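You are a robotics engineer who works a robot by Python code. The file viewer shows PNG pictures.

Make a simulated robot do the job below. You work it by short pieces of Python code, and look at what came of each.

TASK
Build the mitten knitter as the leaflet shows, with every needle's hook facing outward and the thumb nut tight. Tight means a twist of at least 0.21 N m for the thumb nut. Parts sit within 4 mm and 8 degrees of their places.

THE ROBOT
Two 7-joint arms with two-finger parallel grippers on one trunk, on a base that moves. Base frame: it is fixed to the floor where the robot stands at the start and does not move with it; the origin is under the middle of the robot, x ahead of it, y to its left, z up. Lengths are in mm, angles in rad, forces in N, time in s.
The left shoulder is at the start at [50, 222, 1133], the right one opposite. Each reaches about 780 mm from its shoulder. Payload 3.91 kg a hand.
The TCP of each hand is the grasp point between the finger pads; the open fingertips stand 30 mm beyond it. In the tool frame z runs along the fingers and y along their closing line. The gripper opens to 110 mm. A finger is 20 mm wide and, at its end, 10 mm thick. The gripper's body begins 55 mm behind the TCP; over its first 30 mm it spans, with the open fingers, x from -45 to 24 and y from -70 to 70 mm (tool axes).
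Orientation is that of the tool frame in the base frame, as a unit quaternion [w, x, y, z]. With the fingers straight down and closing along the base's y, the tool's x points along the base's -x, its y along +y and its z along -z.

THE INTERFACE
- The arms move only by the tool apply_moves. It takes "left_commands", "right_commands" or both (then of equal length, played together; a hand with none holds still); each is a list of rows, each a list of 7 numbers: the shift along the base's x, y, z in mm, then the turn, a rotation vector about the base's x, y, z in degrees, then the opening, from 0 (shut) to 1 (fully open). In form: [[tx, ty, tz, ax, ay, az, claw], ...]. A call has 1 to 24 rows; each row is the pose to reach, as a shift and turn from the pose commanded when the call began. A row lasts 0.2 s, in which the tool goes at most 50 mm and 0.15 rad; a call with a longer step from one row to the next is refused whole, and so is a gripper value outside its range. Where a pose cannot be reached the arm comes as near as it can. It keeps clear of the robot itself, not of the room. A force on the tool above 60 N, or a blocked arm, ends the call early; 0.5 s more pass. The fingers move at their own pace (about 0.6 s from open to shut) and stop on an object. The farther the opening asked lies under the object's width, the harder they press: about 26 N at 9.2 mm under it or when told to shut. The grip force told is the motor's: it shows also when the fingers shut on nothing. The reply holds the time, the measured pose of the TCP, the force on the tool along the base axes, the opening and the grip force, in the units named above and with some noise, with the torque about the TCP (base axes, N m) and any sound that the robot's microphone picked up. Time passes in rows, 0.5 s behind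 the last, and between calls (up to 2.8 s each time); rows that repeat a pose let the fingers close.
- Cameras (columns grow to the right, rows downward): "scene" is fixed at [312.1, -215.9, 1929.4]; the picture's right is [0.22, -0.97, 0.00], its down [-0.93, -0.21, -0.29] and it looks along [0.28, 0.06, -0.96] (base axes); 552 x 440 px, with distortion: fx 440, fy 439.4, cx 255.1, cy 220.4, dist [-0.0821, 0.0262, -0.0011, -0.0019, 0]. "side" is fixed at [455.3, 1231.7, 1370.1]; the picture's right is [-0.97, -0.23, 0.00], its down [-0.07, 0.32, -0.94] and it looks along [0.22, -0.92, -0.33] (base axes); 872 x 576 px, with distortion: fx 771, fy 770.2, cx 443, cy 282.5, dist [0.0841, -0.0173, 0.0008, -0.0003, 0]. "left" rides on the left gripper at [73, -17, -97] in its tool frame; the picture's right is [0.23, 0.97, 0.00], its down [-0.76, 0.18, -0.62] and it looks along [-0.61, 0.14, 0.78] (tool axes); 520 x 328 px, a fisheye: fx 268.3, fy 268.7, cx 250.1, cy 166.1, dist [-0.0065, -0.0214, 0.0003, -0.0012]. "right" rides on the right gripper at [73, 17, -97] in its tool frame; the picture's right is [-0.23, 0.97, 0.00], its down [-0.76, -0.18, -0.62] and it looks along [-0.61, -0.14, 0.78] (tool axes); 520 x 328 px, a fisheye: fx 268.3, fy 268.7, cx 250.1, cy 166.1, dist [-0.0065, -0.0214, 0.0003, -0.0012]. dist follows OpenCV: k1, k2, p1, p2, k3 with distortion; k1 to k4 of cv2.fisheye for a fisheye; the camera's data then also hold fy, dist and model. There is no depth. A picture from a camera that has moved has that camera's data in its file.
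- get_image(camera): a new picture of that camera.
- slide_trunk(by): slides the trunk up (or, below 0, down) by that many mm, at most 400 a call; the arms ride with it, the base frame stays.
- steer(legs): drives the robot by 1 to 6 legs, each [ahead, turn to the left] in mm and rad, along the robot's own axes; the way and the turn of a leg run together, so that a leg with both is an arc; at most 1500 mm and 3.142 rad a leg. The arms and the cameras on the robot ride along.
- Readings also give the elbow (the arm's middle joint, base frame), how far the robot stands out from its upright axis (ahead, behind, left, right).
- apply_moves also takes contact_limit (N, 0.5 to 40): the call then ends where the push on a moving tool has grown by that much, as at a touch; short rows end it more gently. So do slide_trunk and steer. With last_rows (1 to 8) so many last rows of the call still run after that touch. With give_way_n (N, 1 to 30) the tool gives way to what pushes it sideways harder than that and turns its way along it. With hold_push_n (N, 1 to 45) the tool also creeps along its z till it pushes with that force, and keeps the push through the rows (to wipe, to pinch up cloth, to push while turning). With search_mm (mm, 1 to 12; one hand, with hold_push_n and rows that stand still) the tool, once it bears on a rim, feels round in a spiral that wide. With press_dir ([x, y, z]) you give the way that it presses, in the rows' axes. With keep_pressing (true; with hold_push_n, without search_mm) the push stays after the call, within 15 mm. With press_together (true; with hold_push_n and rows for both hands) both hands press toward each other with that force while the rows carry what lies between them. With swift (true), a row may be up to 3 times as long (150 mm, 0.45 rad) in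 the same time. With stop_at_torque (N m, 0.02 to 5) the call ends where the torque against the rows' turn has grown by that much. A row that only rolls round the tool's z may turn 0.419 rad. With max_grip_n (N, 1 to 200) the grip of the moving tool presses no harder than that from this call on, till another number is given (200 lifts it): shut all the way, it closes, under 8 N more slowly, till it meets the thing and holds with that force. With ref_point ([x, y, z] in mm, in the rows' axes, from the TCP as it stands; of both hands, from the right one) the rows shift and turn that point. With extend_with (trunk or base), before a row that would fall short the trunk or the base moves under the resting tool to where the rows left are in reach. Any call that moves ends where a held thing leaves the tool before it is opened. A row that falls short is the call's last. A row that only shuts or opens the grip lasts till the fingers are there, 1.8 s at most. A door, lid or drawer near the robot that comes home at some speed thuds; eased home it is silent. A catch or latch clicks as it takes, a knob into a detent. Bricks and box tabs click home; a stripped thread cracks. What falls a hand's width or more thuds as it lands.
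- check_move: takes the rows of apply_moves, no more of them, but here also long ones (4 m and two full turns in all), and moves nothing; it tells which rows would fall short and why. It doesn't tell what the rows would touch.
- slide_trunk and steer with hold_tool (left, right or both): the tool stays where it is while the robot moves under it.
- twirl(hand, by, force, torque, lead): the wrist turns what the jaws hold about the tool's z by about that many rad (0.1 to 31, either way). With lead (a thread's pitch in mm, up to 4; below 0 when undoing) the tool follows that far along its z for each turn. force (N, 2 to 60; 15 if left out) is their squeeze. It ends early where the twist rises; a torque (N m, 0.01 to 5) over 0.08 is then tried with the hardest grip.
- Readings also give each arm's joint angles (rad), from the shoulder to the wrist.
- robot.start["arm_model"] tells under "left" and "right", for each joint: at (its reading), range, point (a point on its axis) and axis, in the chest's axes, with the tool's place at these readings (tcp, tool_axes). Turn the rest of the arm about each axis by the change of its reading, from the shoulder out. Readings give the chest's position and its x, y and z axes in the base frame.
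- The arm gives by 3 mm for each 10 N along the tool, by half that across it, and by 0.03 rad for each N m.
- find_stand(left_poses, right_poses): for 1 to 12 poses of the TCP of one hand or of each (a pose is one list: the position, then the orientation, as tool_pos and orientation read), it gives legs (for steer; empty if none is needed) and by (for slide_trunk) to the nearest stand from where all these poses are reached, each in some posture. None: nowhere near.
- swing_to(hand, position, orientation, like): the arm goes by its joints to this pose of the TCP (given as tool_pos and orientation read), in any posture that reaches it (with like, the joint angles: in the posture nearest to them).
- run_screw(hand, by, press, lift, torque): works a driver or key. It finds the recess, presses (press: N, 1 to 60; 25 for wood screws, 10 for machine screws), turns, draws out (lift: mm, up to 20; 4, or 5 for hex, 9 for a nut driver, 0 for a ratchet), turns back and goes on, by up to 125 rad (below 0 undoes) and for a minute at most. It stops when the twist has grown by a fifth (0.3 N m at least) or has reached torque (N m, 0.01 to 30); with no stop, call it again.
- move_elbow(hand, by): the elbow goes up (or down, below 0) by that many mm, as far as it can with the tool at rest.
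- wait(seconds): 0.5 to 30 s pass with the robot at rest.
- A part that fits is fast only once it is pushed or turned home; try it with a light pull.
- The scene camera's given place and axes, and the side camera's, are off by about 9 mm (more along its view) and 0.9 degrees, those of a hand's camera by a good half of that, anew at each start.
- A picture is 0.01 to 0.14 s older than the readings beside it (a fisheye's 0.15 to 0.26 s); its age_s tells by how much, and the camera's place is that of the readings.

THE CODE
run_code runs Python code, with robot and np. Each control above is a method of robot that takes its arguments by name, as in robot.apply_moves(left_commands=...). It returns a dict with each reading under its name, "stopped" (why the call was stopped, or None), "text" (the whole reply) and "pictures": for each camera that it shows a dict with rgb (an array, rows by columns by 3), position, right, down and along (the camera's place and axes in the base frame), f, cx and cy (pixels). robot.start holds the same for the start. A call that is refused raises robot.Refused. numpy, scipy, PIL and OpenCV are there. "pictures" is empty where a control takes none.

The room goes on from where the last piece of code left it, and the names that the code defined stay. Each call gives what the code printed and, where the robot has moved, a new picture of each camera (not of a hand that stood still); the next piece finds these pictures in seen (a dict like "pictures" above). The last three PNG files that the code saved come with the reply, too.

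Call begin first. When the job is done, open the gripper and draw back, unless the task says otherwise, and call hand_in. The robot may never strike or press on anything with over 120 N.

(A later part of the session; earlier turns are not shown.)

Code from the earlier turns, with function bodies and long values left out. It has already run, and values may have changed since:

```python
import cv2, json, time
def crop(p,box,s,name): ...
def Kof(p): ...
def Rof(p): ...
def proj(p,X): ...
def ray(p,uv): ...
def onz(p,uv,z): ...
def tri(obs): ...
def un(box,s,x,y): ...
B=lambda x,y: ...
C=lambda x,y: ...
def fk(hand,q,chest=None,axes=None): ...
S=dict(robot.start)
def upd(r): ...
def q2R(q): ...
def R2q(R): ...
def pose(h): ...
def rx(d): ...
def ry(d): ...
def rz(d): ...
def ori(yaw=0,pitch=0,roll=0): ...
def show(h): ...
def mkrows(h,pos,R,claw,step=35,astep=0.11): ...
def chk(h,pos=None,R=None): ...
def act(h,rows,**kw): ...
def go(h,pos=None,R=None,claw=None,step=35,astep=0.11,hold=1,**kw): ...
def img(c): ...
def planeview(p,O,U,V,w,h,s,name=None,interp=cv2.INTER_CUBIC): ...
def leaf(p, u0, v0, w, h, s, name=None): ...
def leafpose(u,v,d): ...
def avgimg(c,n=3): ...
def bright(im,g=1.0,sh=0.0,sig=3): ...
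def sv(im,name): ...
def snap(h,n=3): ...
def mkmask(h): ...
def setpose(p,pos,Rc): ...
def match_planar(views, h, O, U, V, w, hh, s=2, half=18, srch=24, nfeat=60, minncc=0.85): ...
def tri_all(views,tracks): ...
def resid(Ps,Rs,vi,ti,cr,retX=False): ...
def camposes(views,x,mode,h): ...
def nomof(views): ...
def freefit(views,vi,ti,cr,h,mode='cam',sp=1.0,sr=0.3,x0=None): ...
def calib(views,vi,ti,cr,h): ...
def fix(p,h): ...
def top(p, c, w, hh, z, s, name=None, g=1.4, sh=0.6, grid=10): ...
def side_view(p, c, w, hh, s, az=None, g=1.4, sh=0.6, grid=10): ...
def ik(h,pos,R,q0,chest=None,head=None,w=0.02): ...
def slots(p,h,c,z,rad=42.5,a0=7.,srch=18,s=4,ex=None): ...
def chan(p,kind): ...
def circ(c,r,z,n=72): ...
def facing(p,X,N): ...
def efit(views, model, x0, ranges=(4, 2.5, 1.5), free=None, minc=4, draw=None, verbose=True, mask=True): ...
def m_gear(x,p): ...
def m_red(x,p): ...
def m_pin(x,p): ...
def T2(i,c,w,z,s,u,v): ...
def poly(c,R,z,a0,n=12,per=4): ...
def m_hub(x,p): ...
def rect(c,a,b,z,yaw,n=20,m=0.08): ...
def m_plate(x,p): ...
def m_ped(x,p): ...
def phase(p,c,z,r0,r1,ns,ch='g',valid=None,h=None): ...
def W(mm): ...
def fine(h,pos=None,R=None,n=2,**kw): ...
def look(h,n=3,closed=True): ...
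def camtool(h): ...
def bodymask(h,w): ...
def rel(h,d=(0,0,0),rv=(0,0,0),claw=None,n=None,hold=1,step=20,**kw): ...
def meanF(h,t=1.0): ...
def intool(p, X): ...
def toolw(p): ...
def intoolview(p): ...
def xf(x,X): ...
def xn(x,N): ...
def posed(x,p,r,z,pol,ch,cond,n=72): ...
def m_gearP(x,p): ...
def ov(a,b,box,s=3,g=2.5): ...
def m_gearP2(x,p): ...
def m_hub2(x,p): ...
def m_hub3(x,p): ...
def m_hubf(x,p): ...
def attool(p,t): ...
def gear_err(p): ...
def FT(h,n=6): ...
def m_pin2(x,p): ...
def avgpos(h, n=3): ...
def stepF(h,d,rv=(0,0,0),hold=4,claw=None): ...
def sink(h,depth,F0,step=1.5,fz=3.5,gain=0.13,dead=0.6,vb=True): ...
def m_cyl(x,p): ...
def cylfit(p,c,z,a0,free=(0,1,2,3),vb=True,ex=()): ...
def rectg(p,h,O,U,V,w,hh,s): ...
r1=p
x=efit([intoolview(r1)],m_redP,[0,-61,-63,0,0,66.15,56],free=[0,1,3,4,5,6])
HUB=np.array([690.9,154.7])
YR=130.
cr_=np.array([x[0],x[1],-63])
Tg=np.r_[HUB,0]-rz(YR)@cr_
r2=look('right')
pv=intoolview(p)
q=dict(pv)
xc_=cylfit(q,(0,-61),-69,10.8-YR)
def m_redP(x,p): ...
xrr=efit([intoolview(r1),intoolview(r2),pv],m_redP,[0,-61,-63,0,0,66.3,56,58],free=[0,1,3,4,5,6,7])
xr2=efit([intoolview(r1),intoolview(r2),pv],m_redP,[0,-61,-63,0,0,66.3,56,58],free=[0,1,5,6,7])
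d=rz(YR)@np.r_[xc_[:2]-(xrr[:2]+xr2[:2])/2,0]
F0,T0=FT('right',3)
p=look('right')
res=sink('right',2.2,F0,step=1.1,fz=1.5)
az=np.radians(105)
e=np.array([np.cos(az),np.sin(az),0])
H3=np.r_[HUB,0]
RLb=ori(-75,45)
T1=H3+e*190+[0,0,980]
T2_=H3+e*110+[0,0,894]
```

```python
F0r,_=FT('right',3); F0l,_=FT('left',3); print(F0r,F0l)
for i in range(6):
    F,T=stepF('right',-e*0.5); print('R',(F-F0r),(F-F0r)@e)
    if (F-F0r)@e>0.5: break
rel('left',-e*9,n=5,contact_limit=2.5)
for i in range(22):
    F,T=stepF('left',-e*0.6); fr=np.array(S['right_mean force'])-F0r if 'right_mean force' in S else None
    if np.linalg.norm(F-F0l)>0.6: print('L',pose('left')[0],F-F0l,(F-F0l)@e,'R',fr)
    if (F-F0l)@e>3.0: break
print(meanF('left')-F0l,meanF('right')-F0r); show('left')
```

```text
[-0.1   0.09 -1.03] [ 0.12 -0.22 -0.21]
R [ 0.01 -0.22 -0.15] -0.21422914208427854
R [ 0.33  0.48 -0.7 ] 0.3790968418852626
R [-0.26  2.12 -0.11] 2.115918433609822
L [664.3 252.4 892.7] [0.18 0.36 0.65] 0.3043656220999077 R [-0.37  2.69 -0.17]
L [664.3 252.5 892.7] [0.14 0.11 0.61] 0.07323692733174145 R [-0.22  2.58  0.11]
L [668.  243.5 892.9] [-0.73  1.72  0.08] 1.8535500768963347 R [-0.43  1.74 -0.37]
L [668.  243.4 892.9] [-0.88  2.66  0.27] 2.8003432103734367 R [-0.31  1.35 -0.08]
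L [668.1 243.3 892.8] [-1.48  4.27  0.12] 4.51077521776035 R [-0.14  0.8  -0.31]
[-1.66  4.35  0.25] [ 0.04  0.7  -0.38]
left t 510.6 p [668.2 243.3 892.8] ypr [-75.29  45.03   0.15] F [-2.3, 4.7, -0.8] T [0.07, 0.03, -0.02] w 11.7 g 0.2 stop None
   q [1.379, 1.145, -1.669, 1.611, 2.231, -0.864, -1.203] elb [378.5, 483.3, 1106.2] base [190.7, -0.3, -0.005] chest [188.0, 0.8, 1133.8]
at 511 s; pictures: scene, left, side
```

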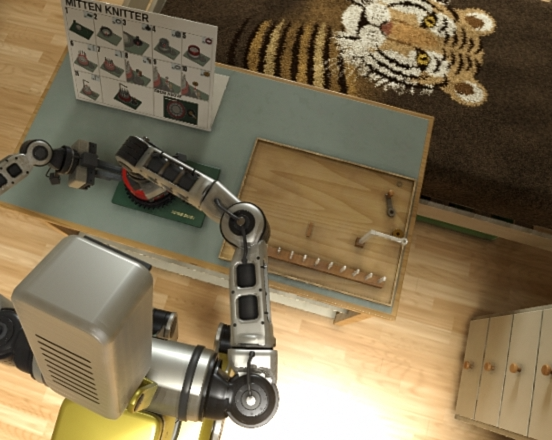

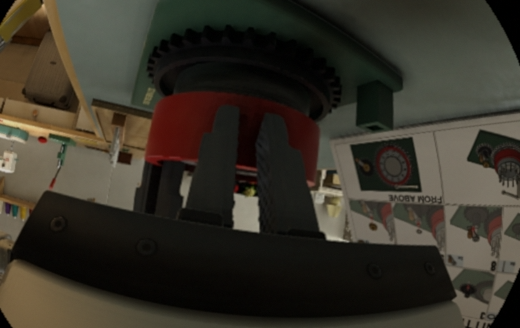

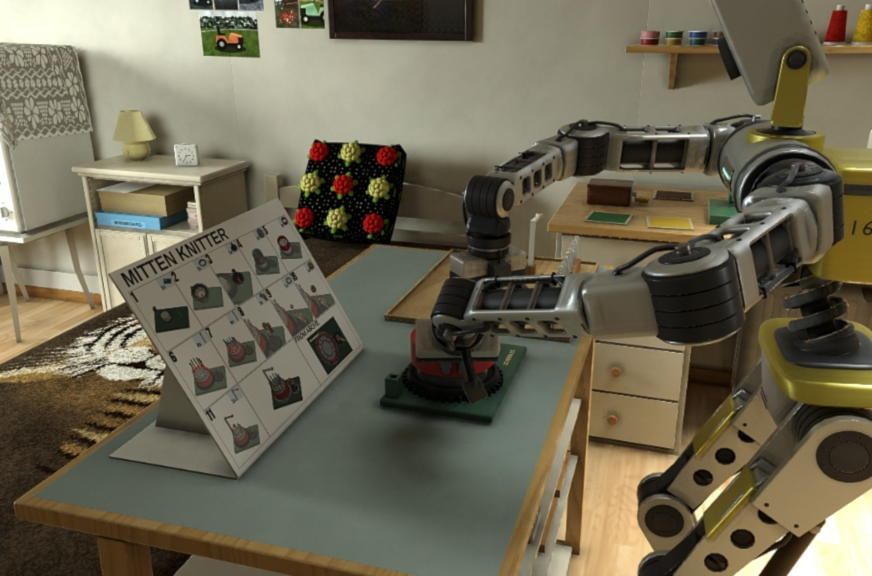

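```python
r=rel('right',claw=W(18),n=1,hold=3); print('L',meanF('left')-F0l)
p=look('right'); crop(bright(p['rgb'],1.6),(20,0,420,240),2.5,'a.png')
lat=0
for i in range(15):
    F,T=stepF('left',np.array([0,0,-2.])+e*lat); dF=F-F0l; fr=dF@e; lat=float(np.clip((fr-4.2)*0.15,-0.4,0.4))
    print(pose('left')[0],dF,round(fr,2))
    if dF[2]>2.0: break
p=look('right'); crop(bright(p['rgb'],1.6),(20,0,420,240),2.5,'b.png')
pl=look('left'); sv(bright(cv2.resize(pl['rgb'][:220,100:420][::-1,::-1],None,fx=4,fy=4,interpolation=cv2.INTER_CUBIC),2.2),'c.png')
```

```text
L [-1.4   5.04  0.11]
[666.9 243.6 890.5] [-1.6   4.71  0.57] 4.97
[667.8 243.7 890.2] [-1.43  4.73  0.38] 4.94
[667.5 244.6 888.2] [-1.68  4.75  0.31] 5.03
[668.2 245.3 886.2] [-1.3   4.51  0.12] 4.7
[668.4 244.5 884.3] [-1.33  4.59  0.48] 4.78
[667.3 243.5 882.6] [-1.3   4.32  0.37] 4.51
[666.7 243.7 879.8] [-1.82  3.98  0.33] 4.32
[667.8 245.  878.9] [-1.48  4.24  0.39] 4.48
[668.3 243.7 875.7] [-1.78  4.5   0.25] 4.81
[667.3 243.7 872.5] [-1.63  4.46  0.2 ] 4.73
[667.4 244.9 872.2] [-0.79  3.35 -0.19] 3.44
[666.9 244.2 870.3] [-1.54  4.44  0.43] 4.69
[667.5 243.6 867.9] [-1.44  4.71  0.21] 4.93
[669.3 243.9 865.6] [-1.18  3.27  0.18] 3.47
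[667.7 243.2 863.1] [-0.84  3.47  0.43] 3.57
at 531 s; pictures: scene, right, left, side, a.png, b.png, c.png
```

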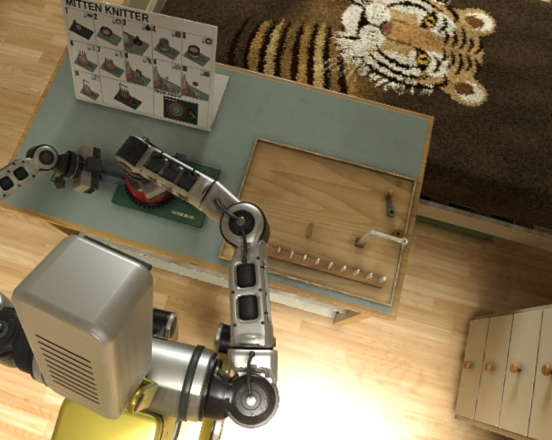

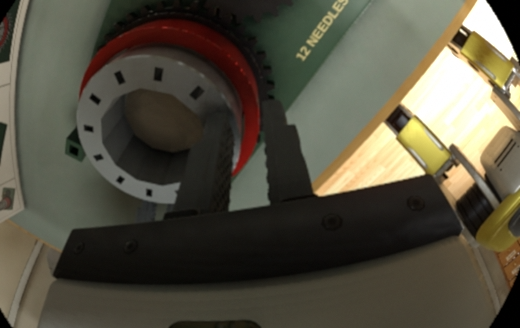

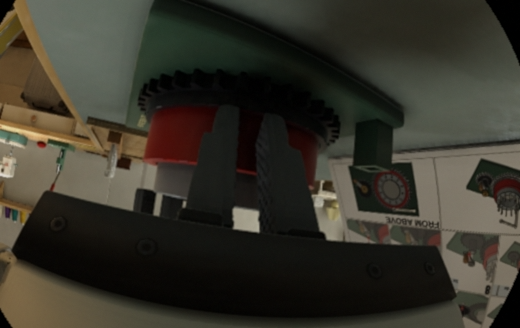

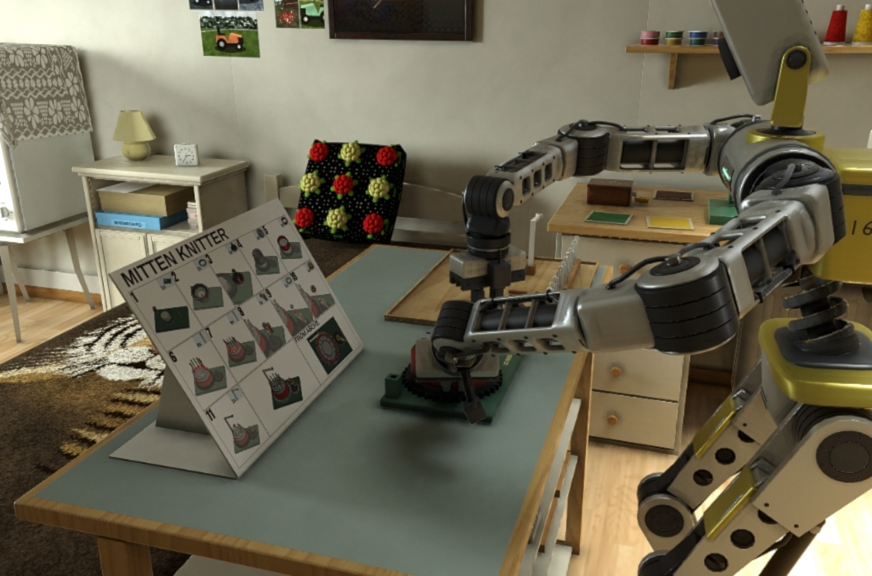

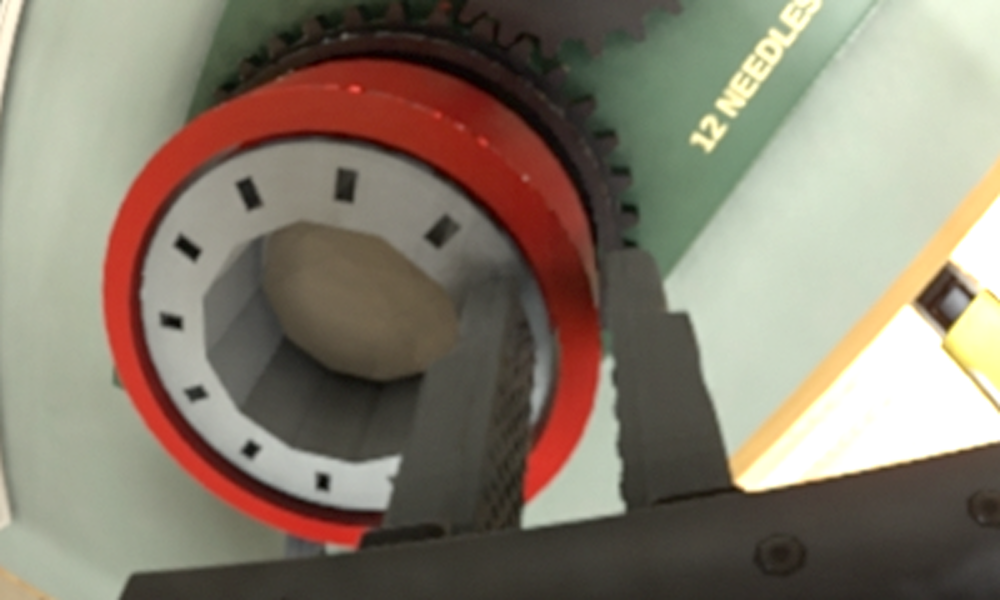

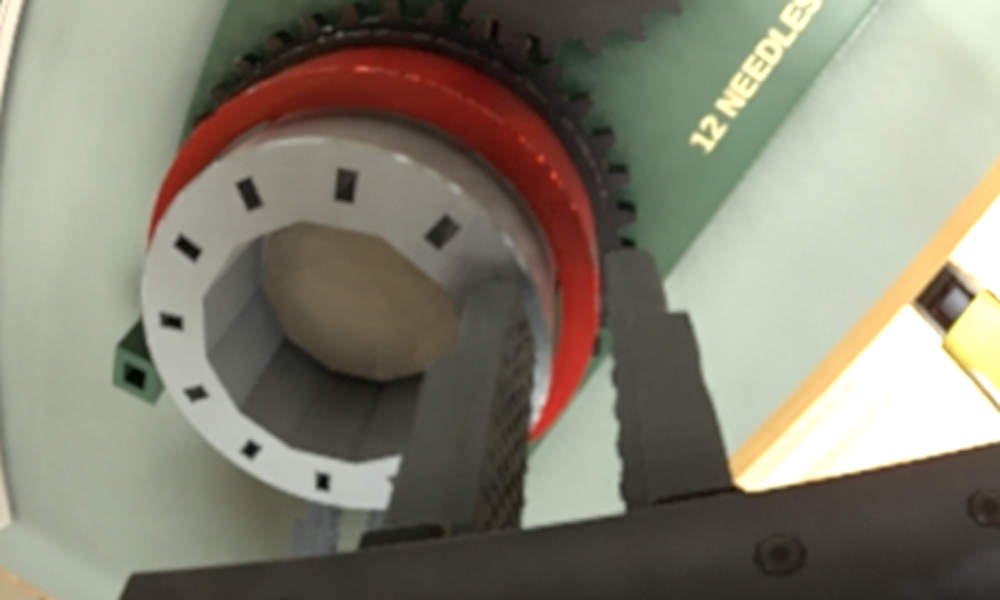

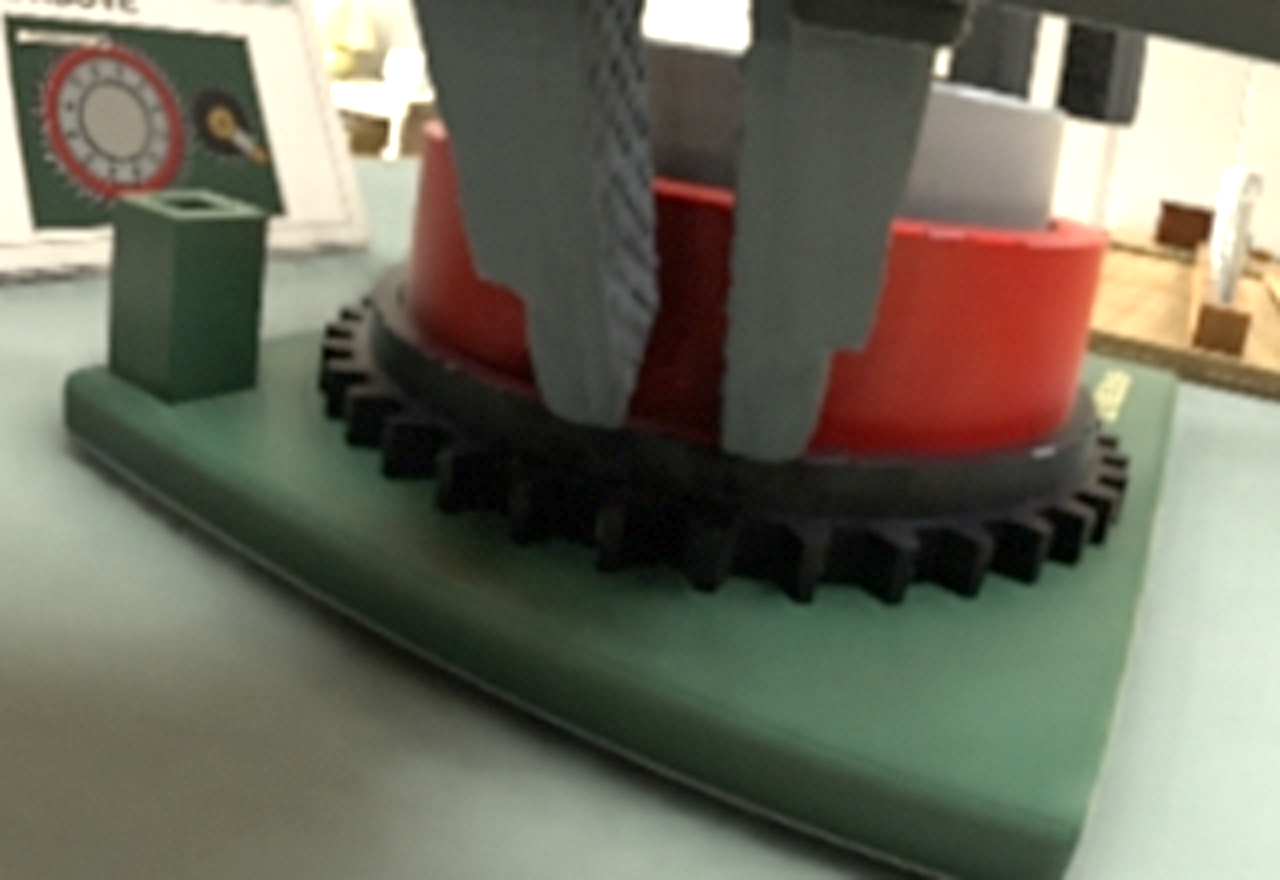

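```python
rel('left',e*4,n=2); rel('left',e*40+[0,0,20],step=15,claw=1)
rel('right',(0,0,60),step=15)
pl=look('left'); pr=look('right')
xx=cylfit(pr,HUB,886,10.8,free=range(6))
def m_redS(x,p):
    return [posed(x,p,66,40,0,'red',lambda f:f>-0.3) if p['h']=='right' else posed(x,p,66,40,0,'gr',lambda f:f>0.1), posed(x,p,56.2,40,1,'red',lambda f:f>0.3)]
sv(side_view(pl,np.r_[HUB,850],170,90,8,g=2.2),'a.png')
c_=np.r_[HUB,850]+66*(pl['position']-np.r_[HUB,pl['position'][2]])/np.linalg.norm(pl['position'][:2]-HUB)
sv(side_view(pl,c_,100,90,8,g=2.2),'b.png')
sv(np.hstack([top(pr,HUB,170,170,866,4.5,g=1.8)]),'c.png')
```

```text
cyl [690.85 153.67 886.34  10.97   0.06   0.06] [0, 1, 2, 7, 8, 9, 10, 11] rms 0.04
at 535 s; pictures: scene, right, left, side, a.png, b.png, c.png
```

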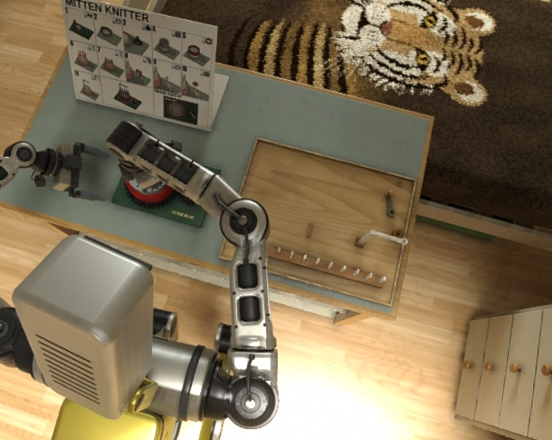

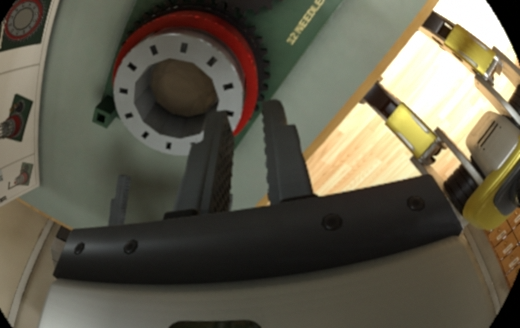

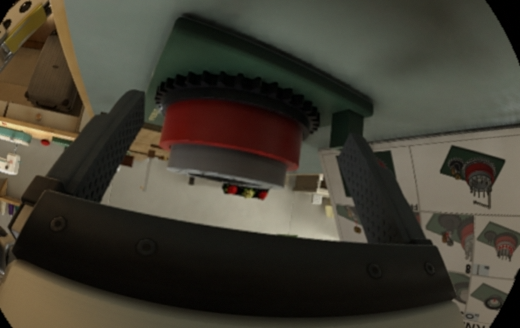

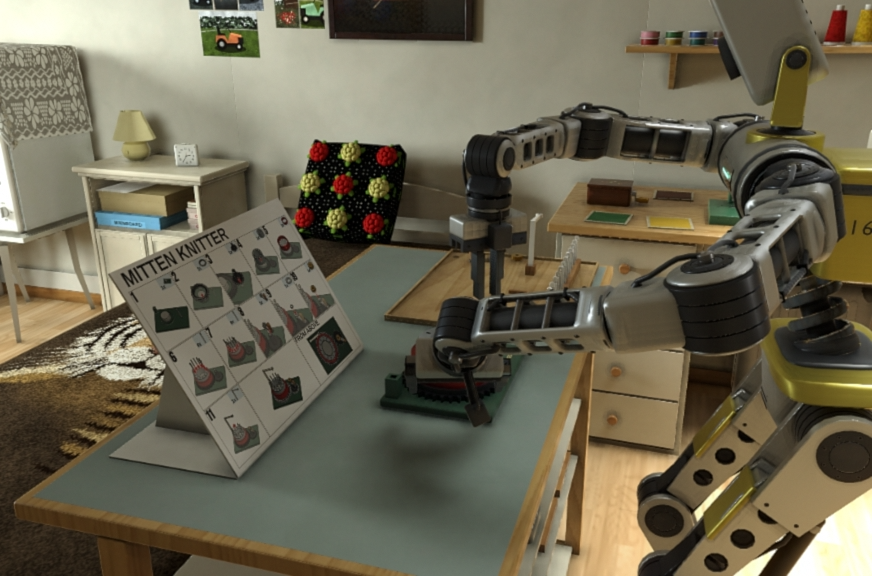

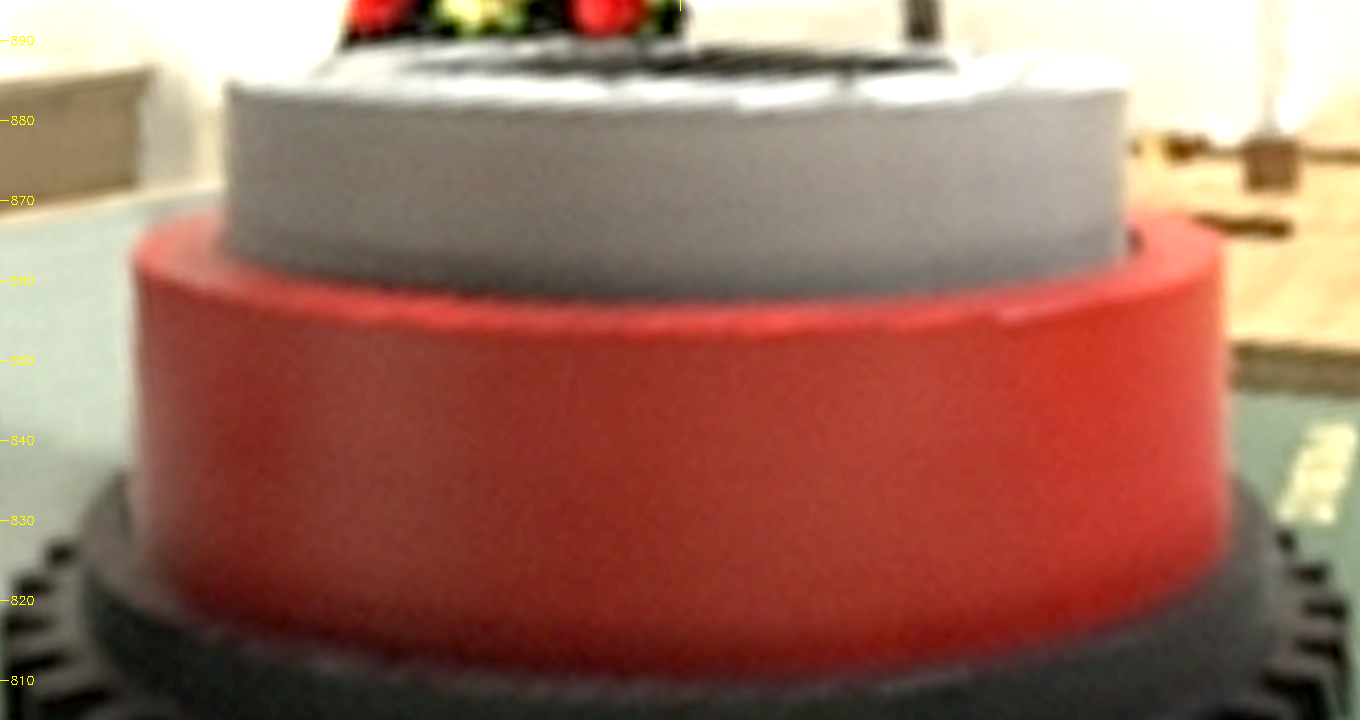

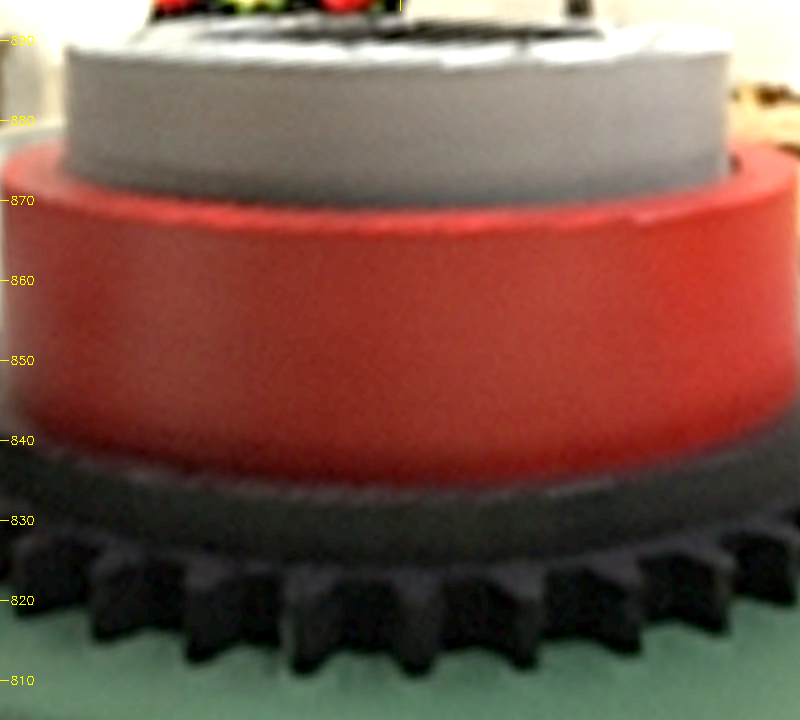

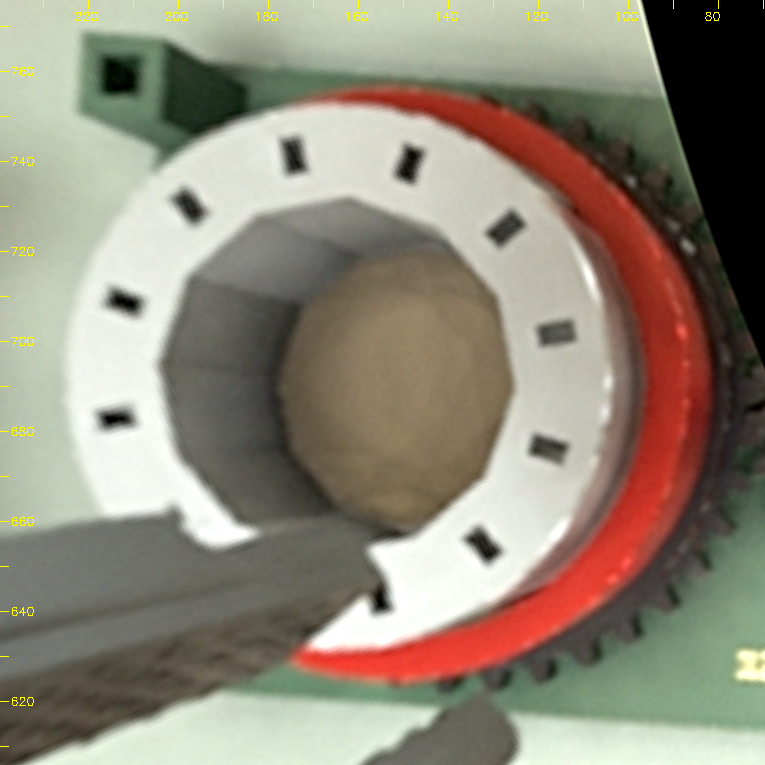

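```python
go('left',H3+e*230+[0,0,960],ori(-75,35))
go('right',(620,-60,1020),ori(40,10),claw=1)
def campose(h,C,R):
    return np.array(C)-R@camtool(h)['position']
NV=[]
Rv=ori(-50,58)
for C in [(480,-60,925),(478,-140,925),(474,-220,925),(470,-300,925)]:
    T=campose('right',C,Rv); print(T, chk('right',T,Rv) if len(NV) else '')
    if not len(NV):
        c=chk('right',T+[0,0,70],Rv); print(c)
        if 'every' not in c: break
        go('right',T+[0,0,70],Rv)
    c=chk('right',T,Rv)
    if 'every' not in c: print(c); break
    go('right',T,Rv,step=20,contact_limit=5) if not len(NV) else go('right',T,Rv,step=20)
    NV.append(look('right')); show('right')
    if len(NV)==2: break
sv(np.vstack([bright(cv2.resize(p['rgb'][:200,60:440][::-1,::-1],None,fx=3.5,fy=3.5,interpolation=cv2.INTER_CUBIC),1.0) for p in NV]),'a.png')
```

```text
[ 545.31 -165.63  931.98] 
every row is in reach
right t 547.2 p [ 546.6 -165.3  930. ] ypr [-49.32  58.01  -0.53] F [0.7, 0.1, 0.4] T [-0.03, 0.0, 0.02] w 110.1 g 0.1 stop None
   q [1.937, 0.082, -2.306, 2.231, 1.26, -1.799, 2.979] elb [524.1, -231.1, 1233.4] base [190.7, -0.3, -0.005] chest [189.8, -0.5, 1139.1]
[ 543.31 -245.63  931.98] every row is in reach
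right t 549.2 p [ 542.8 -245.   933.4] ypr [-50.54  58.07   0.61] F [0.1, 1.3, 0.3] T [0.04, -0.03, -0.01] w 110.1 g 0.1 stop None
   q [1.979, 0.361, -2.452, 2.405, 1.03, -1.798, 2.937] elb [503.2, -318.0, 1235.9] base [190.7, -0.3, -0.005] chest [189.8, -0.5, 1138.6]
at 549 s; pictures: scene, right, left, side, a.png
```

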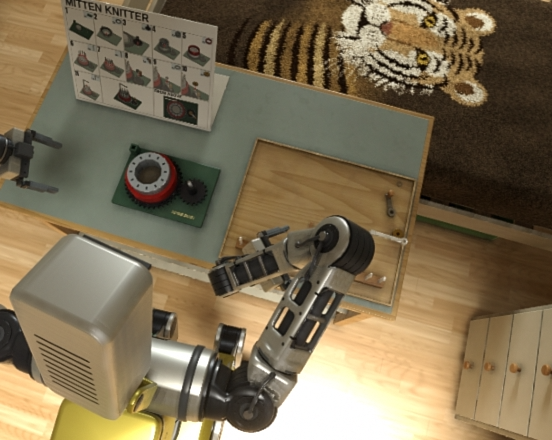

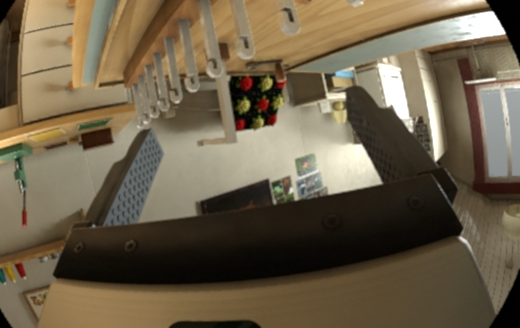

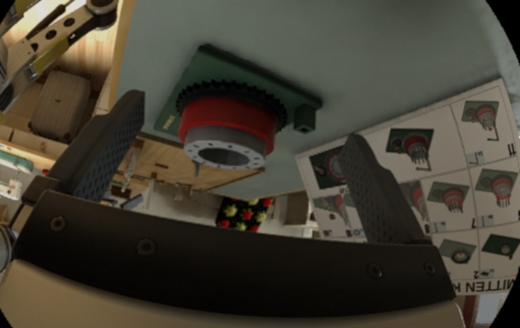

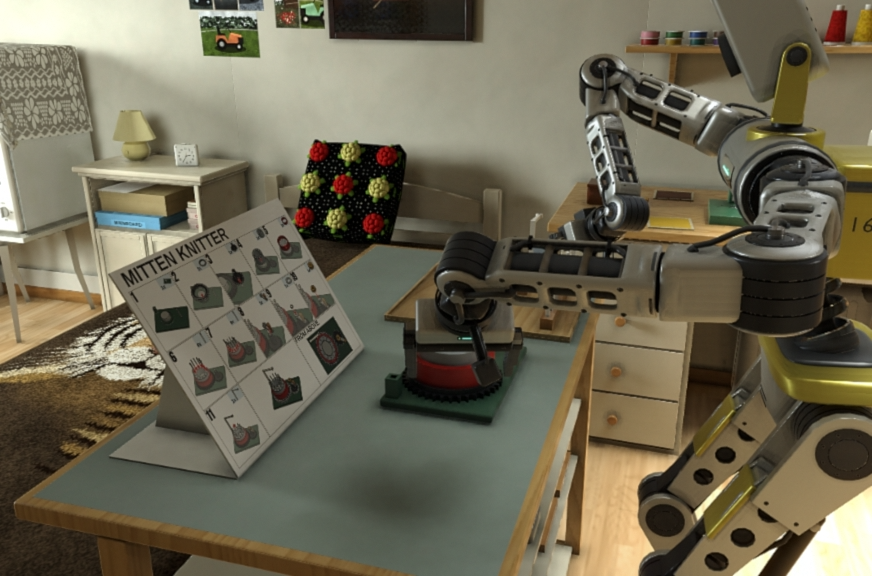

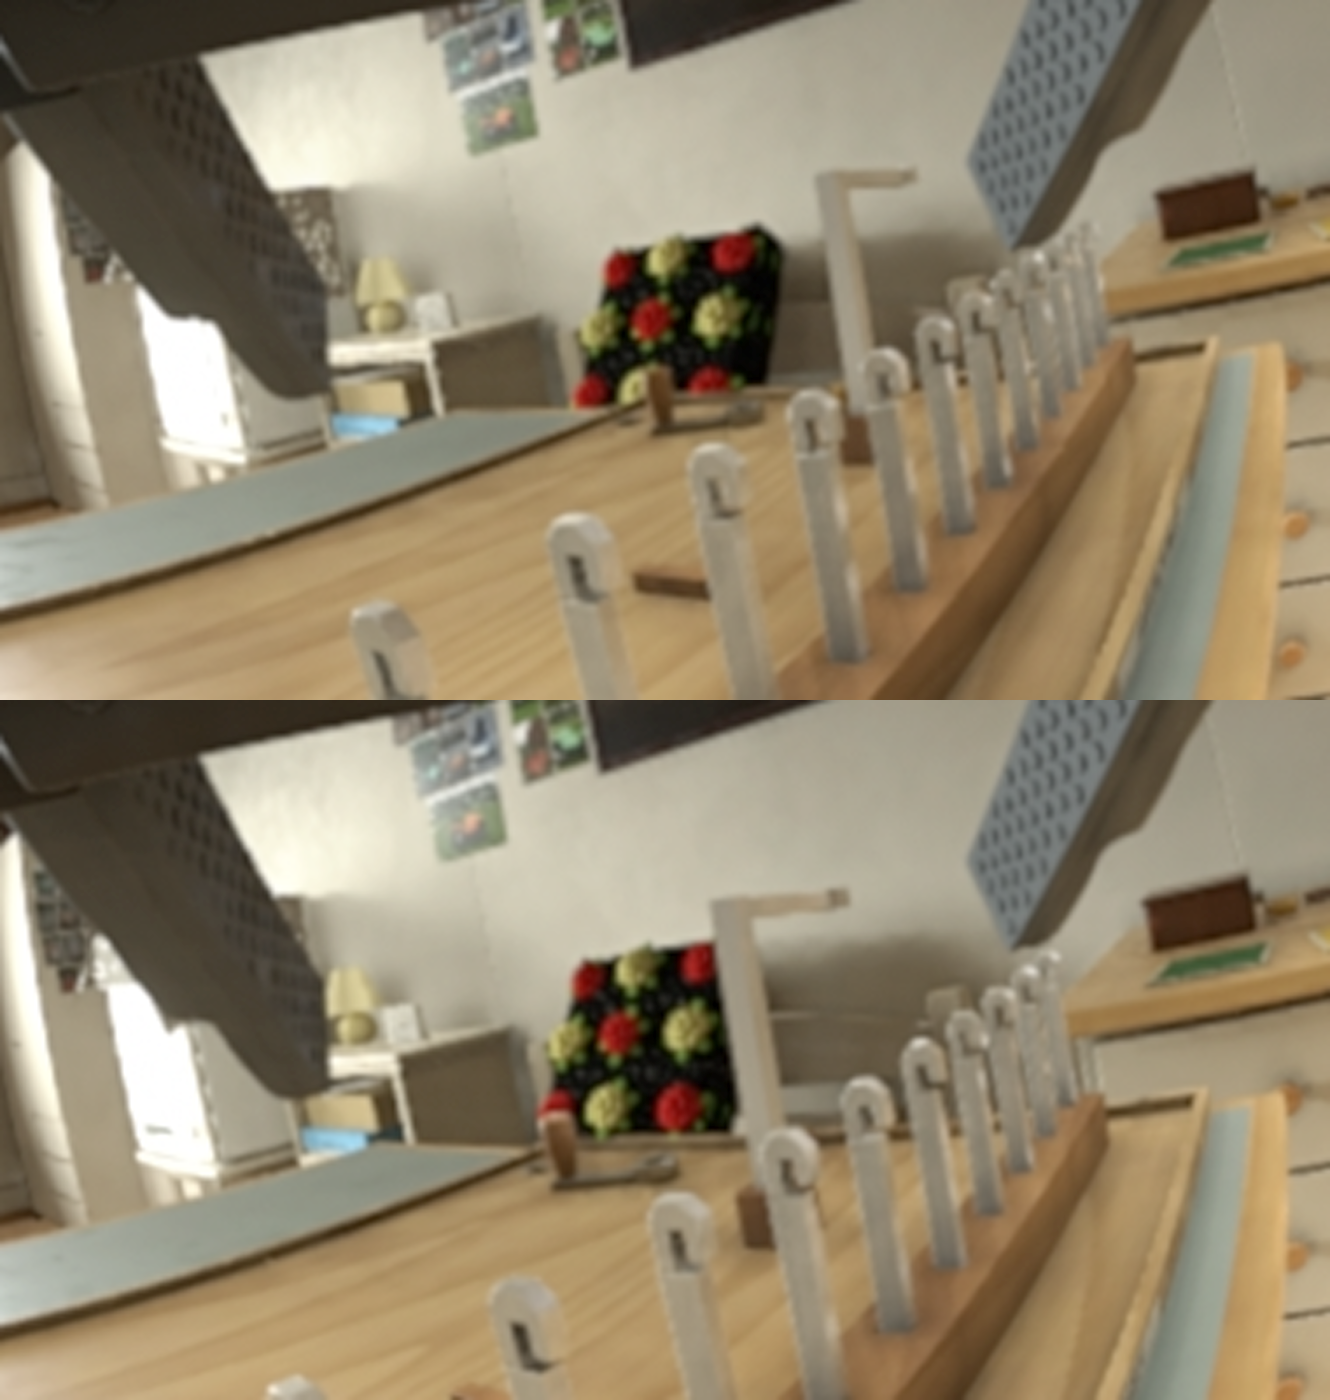

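```python
Rv=ori(-35,50)
for C in [(470,-230,945),(465,-300,945),(460,-365,945)]:
    T=campose('right',C,Rv); c=chk('right',T,Rv); print(T,c, 'tips',[T+Rv@[0,s*60,30] for s in(1,-1)])
    if 'every' not in c: break
    if C[1]<-280:
        go('right',None,None,claw=W(70))
    go('right',T,Rv,step=20); NV.append(look('right')); show('right')
sv(np.vstack([bright(cv2.resize(p['rgb'][:150,60:440][::-1,::-1],None,fx=3.5,fy=3.5,interpolation=cv2.INTER_CUBIC),1.0) for p in NV[2:]]),'a.png')
```

```text
[ 560.24 -314.99  934.81] every row is in reach tips [array([ 613.48, -279.03,  915.53]), array([ 544.65, -377.33,  915.53])]
right t 551.1 p [ 562.  -315.8  933.6] ypr [-34.8   50.08  -0.33] F [-0.1, 0.1, -0.3] T [0.01, 0.03, 0.0] w 110.1 g 0.1 stop None
   q [2.084, 1.037, -2.564, 2.506, 0.517, -1.548, 2.248] elb [388.5, -472.6, 1202.9] base [190.7, -0.3, -0.005] chest [189.9, -0.6, 1139.6]
[ 555.24 -384.99  934.81] every row is in reach tips [array([ 608.48, -349.03,  915.53]), array([ 539.65, -447.33,  915.53])]
right t 553.6 p [ 554.7 -385.3  936.2] ypr [-34.8   50.08  -0.33] F [-0.8, -0.5, 0.2] T [0.03, -0.02, 0.01] w 70.0 g 0.2 stop None
   q [2.18, 1.553, -2.566, 2.487, 0.377, -1.424, 1.758] elb [262.2, -521.9, 1132.2] base [190.7, -0.3, -0.005] chest [189.2, -0.5, 1136.0]
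[ 550.24 -449.99  934.81] every row is in reach tips [array([ 603.48, -414.03,  915.53]), array([ 534.65, -512.33,  915.53])]
right t 555.9 p [ 550.3 -450.2  935.7] ypr [-35.39  49.75   0.51] F [-0.7, -0.1, 1.2] T [0.03, 0.01, 0.06] w 70.0 g 0.1 stop None
   q [1.951, 1.831, -2.248, 2.386, 0.408, -1.208, 1.449] elb [185.2, -513.7, 1099.4] base [190.7, -0.3, -0.005] chest [188.7, 0.3, 1137.3]
at 556 s; pictures: scene, right, side, a.png
```

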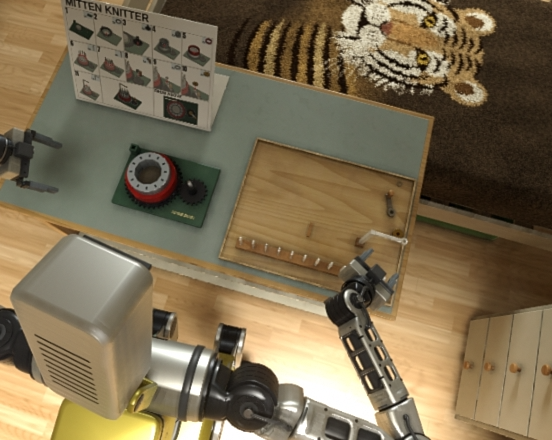

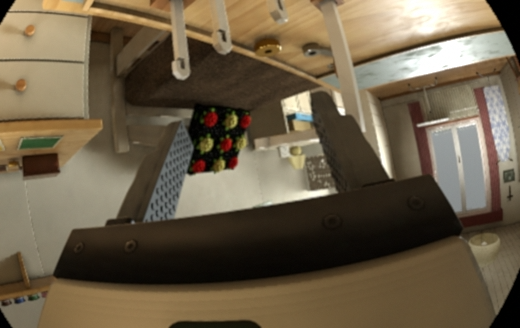

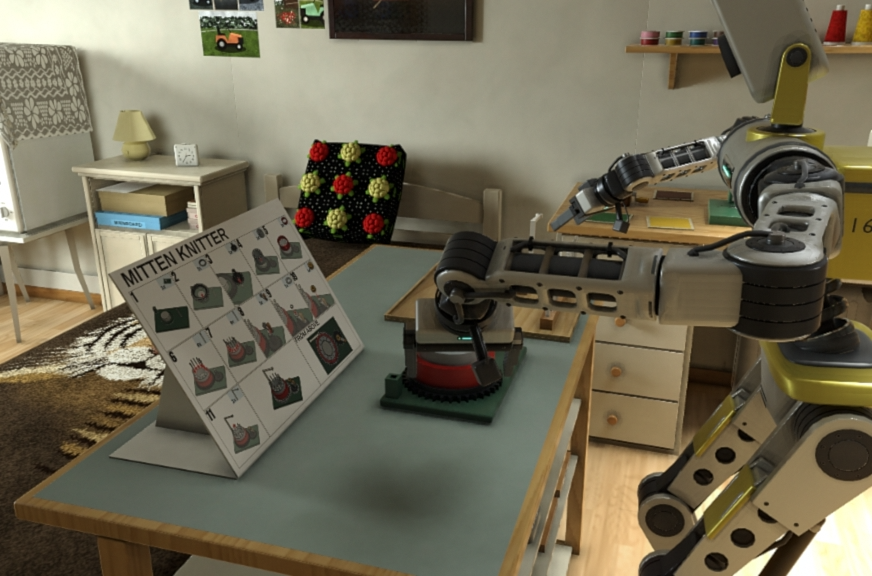

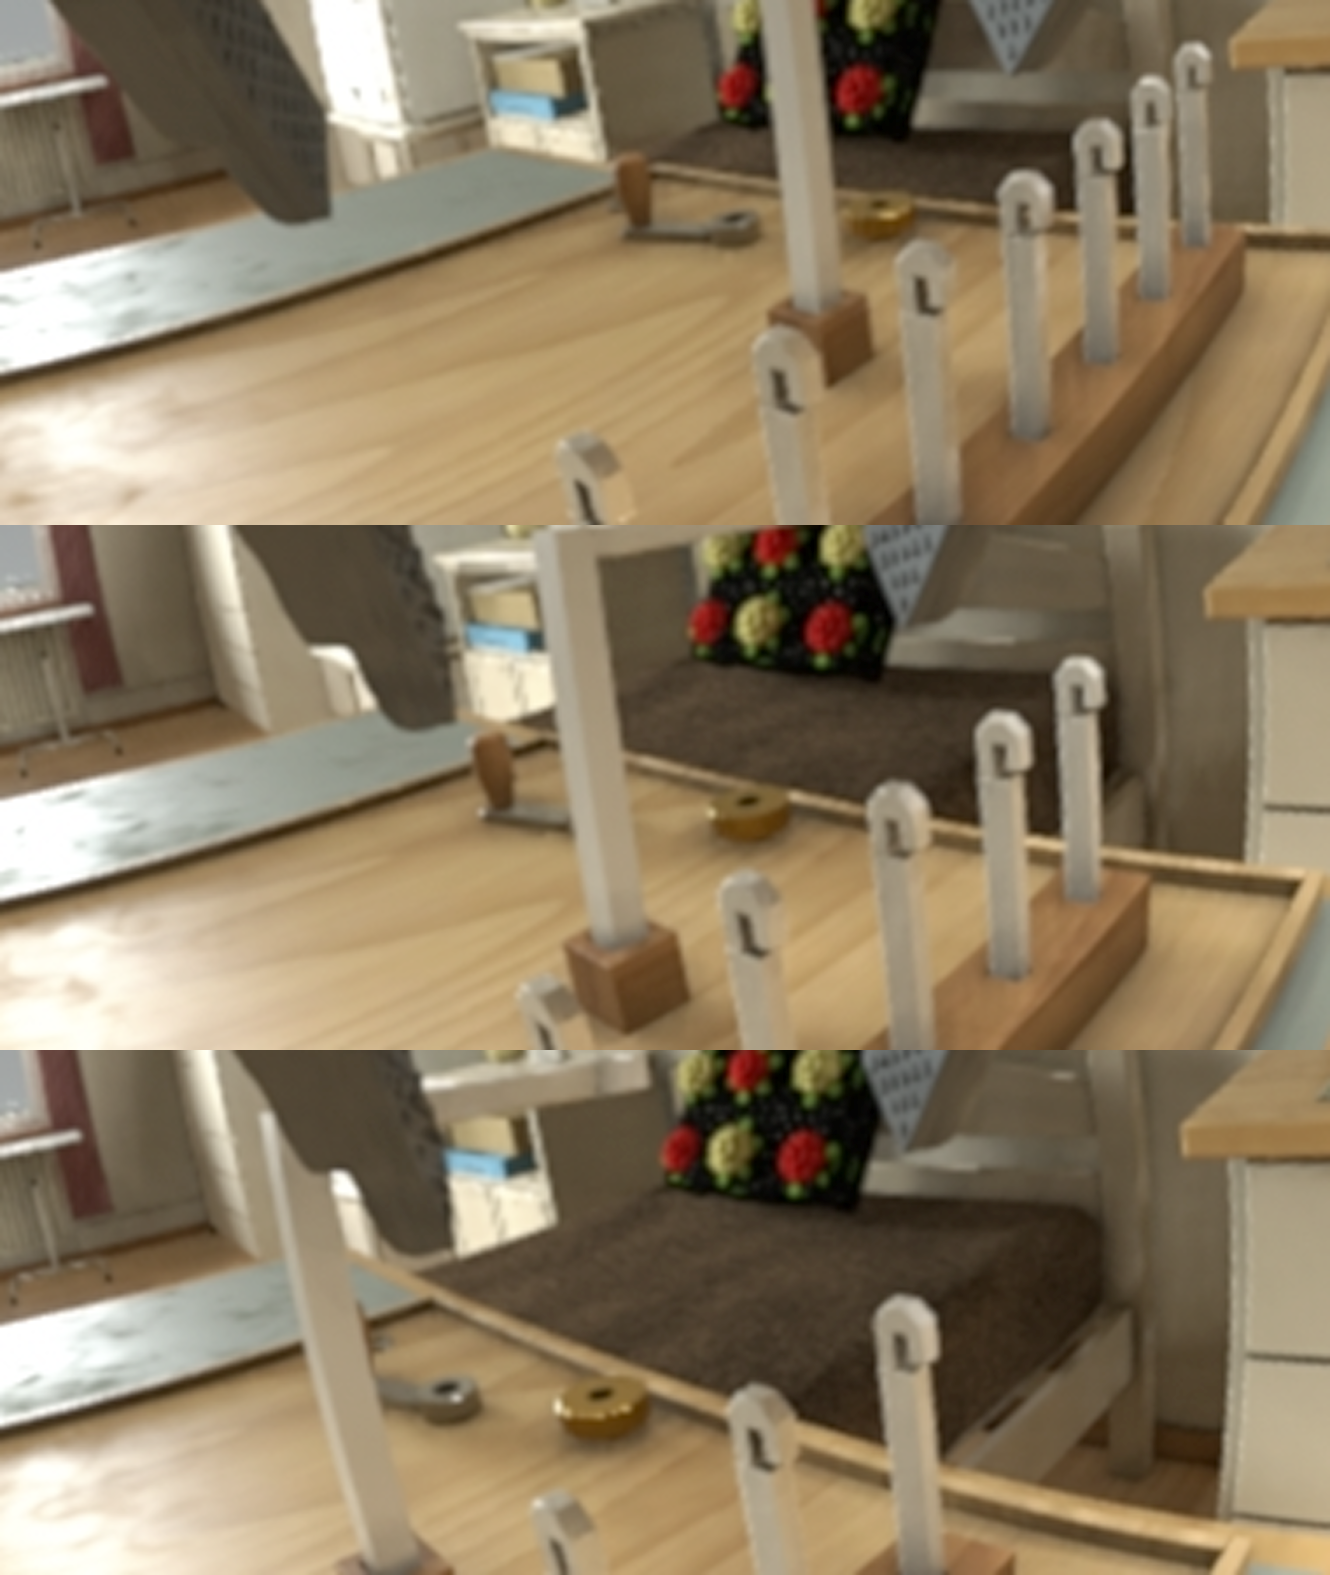

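```python
go('right',(560,-380,1030),ori(-10,15),step=25); show('right')
def uvc(X,Y,H): return (439-((X+.5)/3.5-.5),H-1-((Y+.5)/3.5-.5))
n11,e1=tri([(NV[2],uvc(1193,47,150)),(NV[3],uvc(1079,661-525,150)),(NV[4],uvc(905,1301-1050,150))]); print(n11,e1)
print(tri([(NV[2],uvc(1196,241,150)),(NV[3],uvc(1082,895-525,150))]))
n3,e2=tri([(NV[0],uvc(812,396,200)),(NV[1],uvc(526,1288-700,200))]); print(n3,e2)
dn=(n11-n3)/8; dn[2]=0; print(dn,np.degrees(np.arctan2(dn[1],dn[0])))
NP=np.array([n3+dn*(k-3) for k in range(12)]); print(NP)
ux=np.array([-dn[1],dn[0],0]); ux/=np.linalg.norm(ux); print(ux)
ims=[]
for k,v in zip(range(12),[0,0,0,1,1,1,2,2,3,3,4,4]):
    O=NP[k]+ux*12+dn/33*-1.5; O[2]=896
    ims.append(bright(planeview(NV[v],O,-ux,[0,0,-1],24,36,10),1.0,0.8,8))
sv(np.vstack([np.hstack(ims[:6]),np.hstack(ims[6:])]),'a.png')
sv(np.hstack([side_view(NV[v],np.r_[NP[k][:2]-dn[:2]/33*1.5,850],30,100,9,az=np.degrees(np.arctan2(dn[1],dn[0])),g=1.0) for k,v in((3,0),(5,1),(8,2),(10,3),(11,3))]),'b.png')
```

```text
right t 557.9 p [ 559.  -378.2 1028.7] ypr [-9.92 15.12 -0.19] F [0.4, 0.4, -0.9] T [-0.02, 0.0, -0.02] w 70.0 g 0.1 stop None
   q [2.11, 1.518, -1.852, 2.133, 1.546, -1.59, 0.777] elb [269.3, -517.0, 1151.1] base [190.7, -0.3, -0.005] chest [188.8, 0.4, 1137.3]
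[ 541.21 -483.55  884.97] [0.44, 0.12, 0.72]
(array([ 541.62, -479.83,  828.62]), [0.03, 0.04])
[ 558.88 -217.74  884.85] [0.21, 0.33]
[ -2.21 -33.23   0.  ] -93.80146813973798
[[ 565.5  -118.07  884.85]
 [ 563.29 -151.29  884.85]
 [ 561.08 -184.52  884.85]
 [ 558.88 -217.74  884.85]
 [ 556.67 -250.97  884.85]
 [ 554.46 -284.19  884.85]
 [ 552.25 -317.42  884.85]
 [ 550.05 -350.64  884.85]
 [ 547.84 -383.87  884.85]
 [ 545.63 -417.1   884.85]
 [ 543.42 -450.32  884.85]
 [ 541.21 -483.55  884.85]]
[ 1.   -0.07  0.  ]
at 558 s; pictures: scene, right, side, a.png, b.png
```

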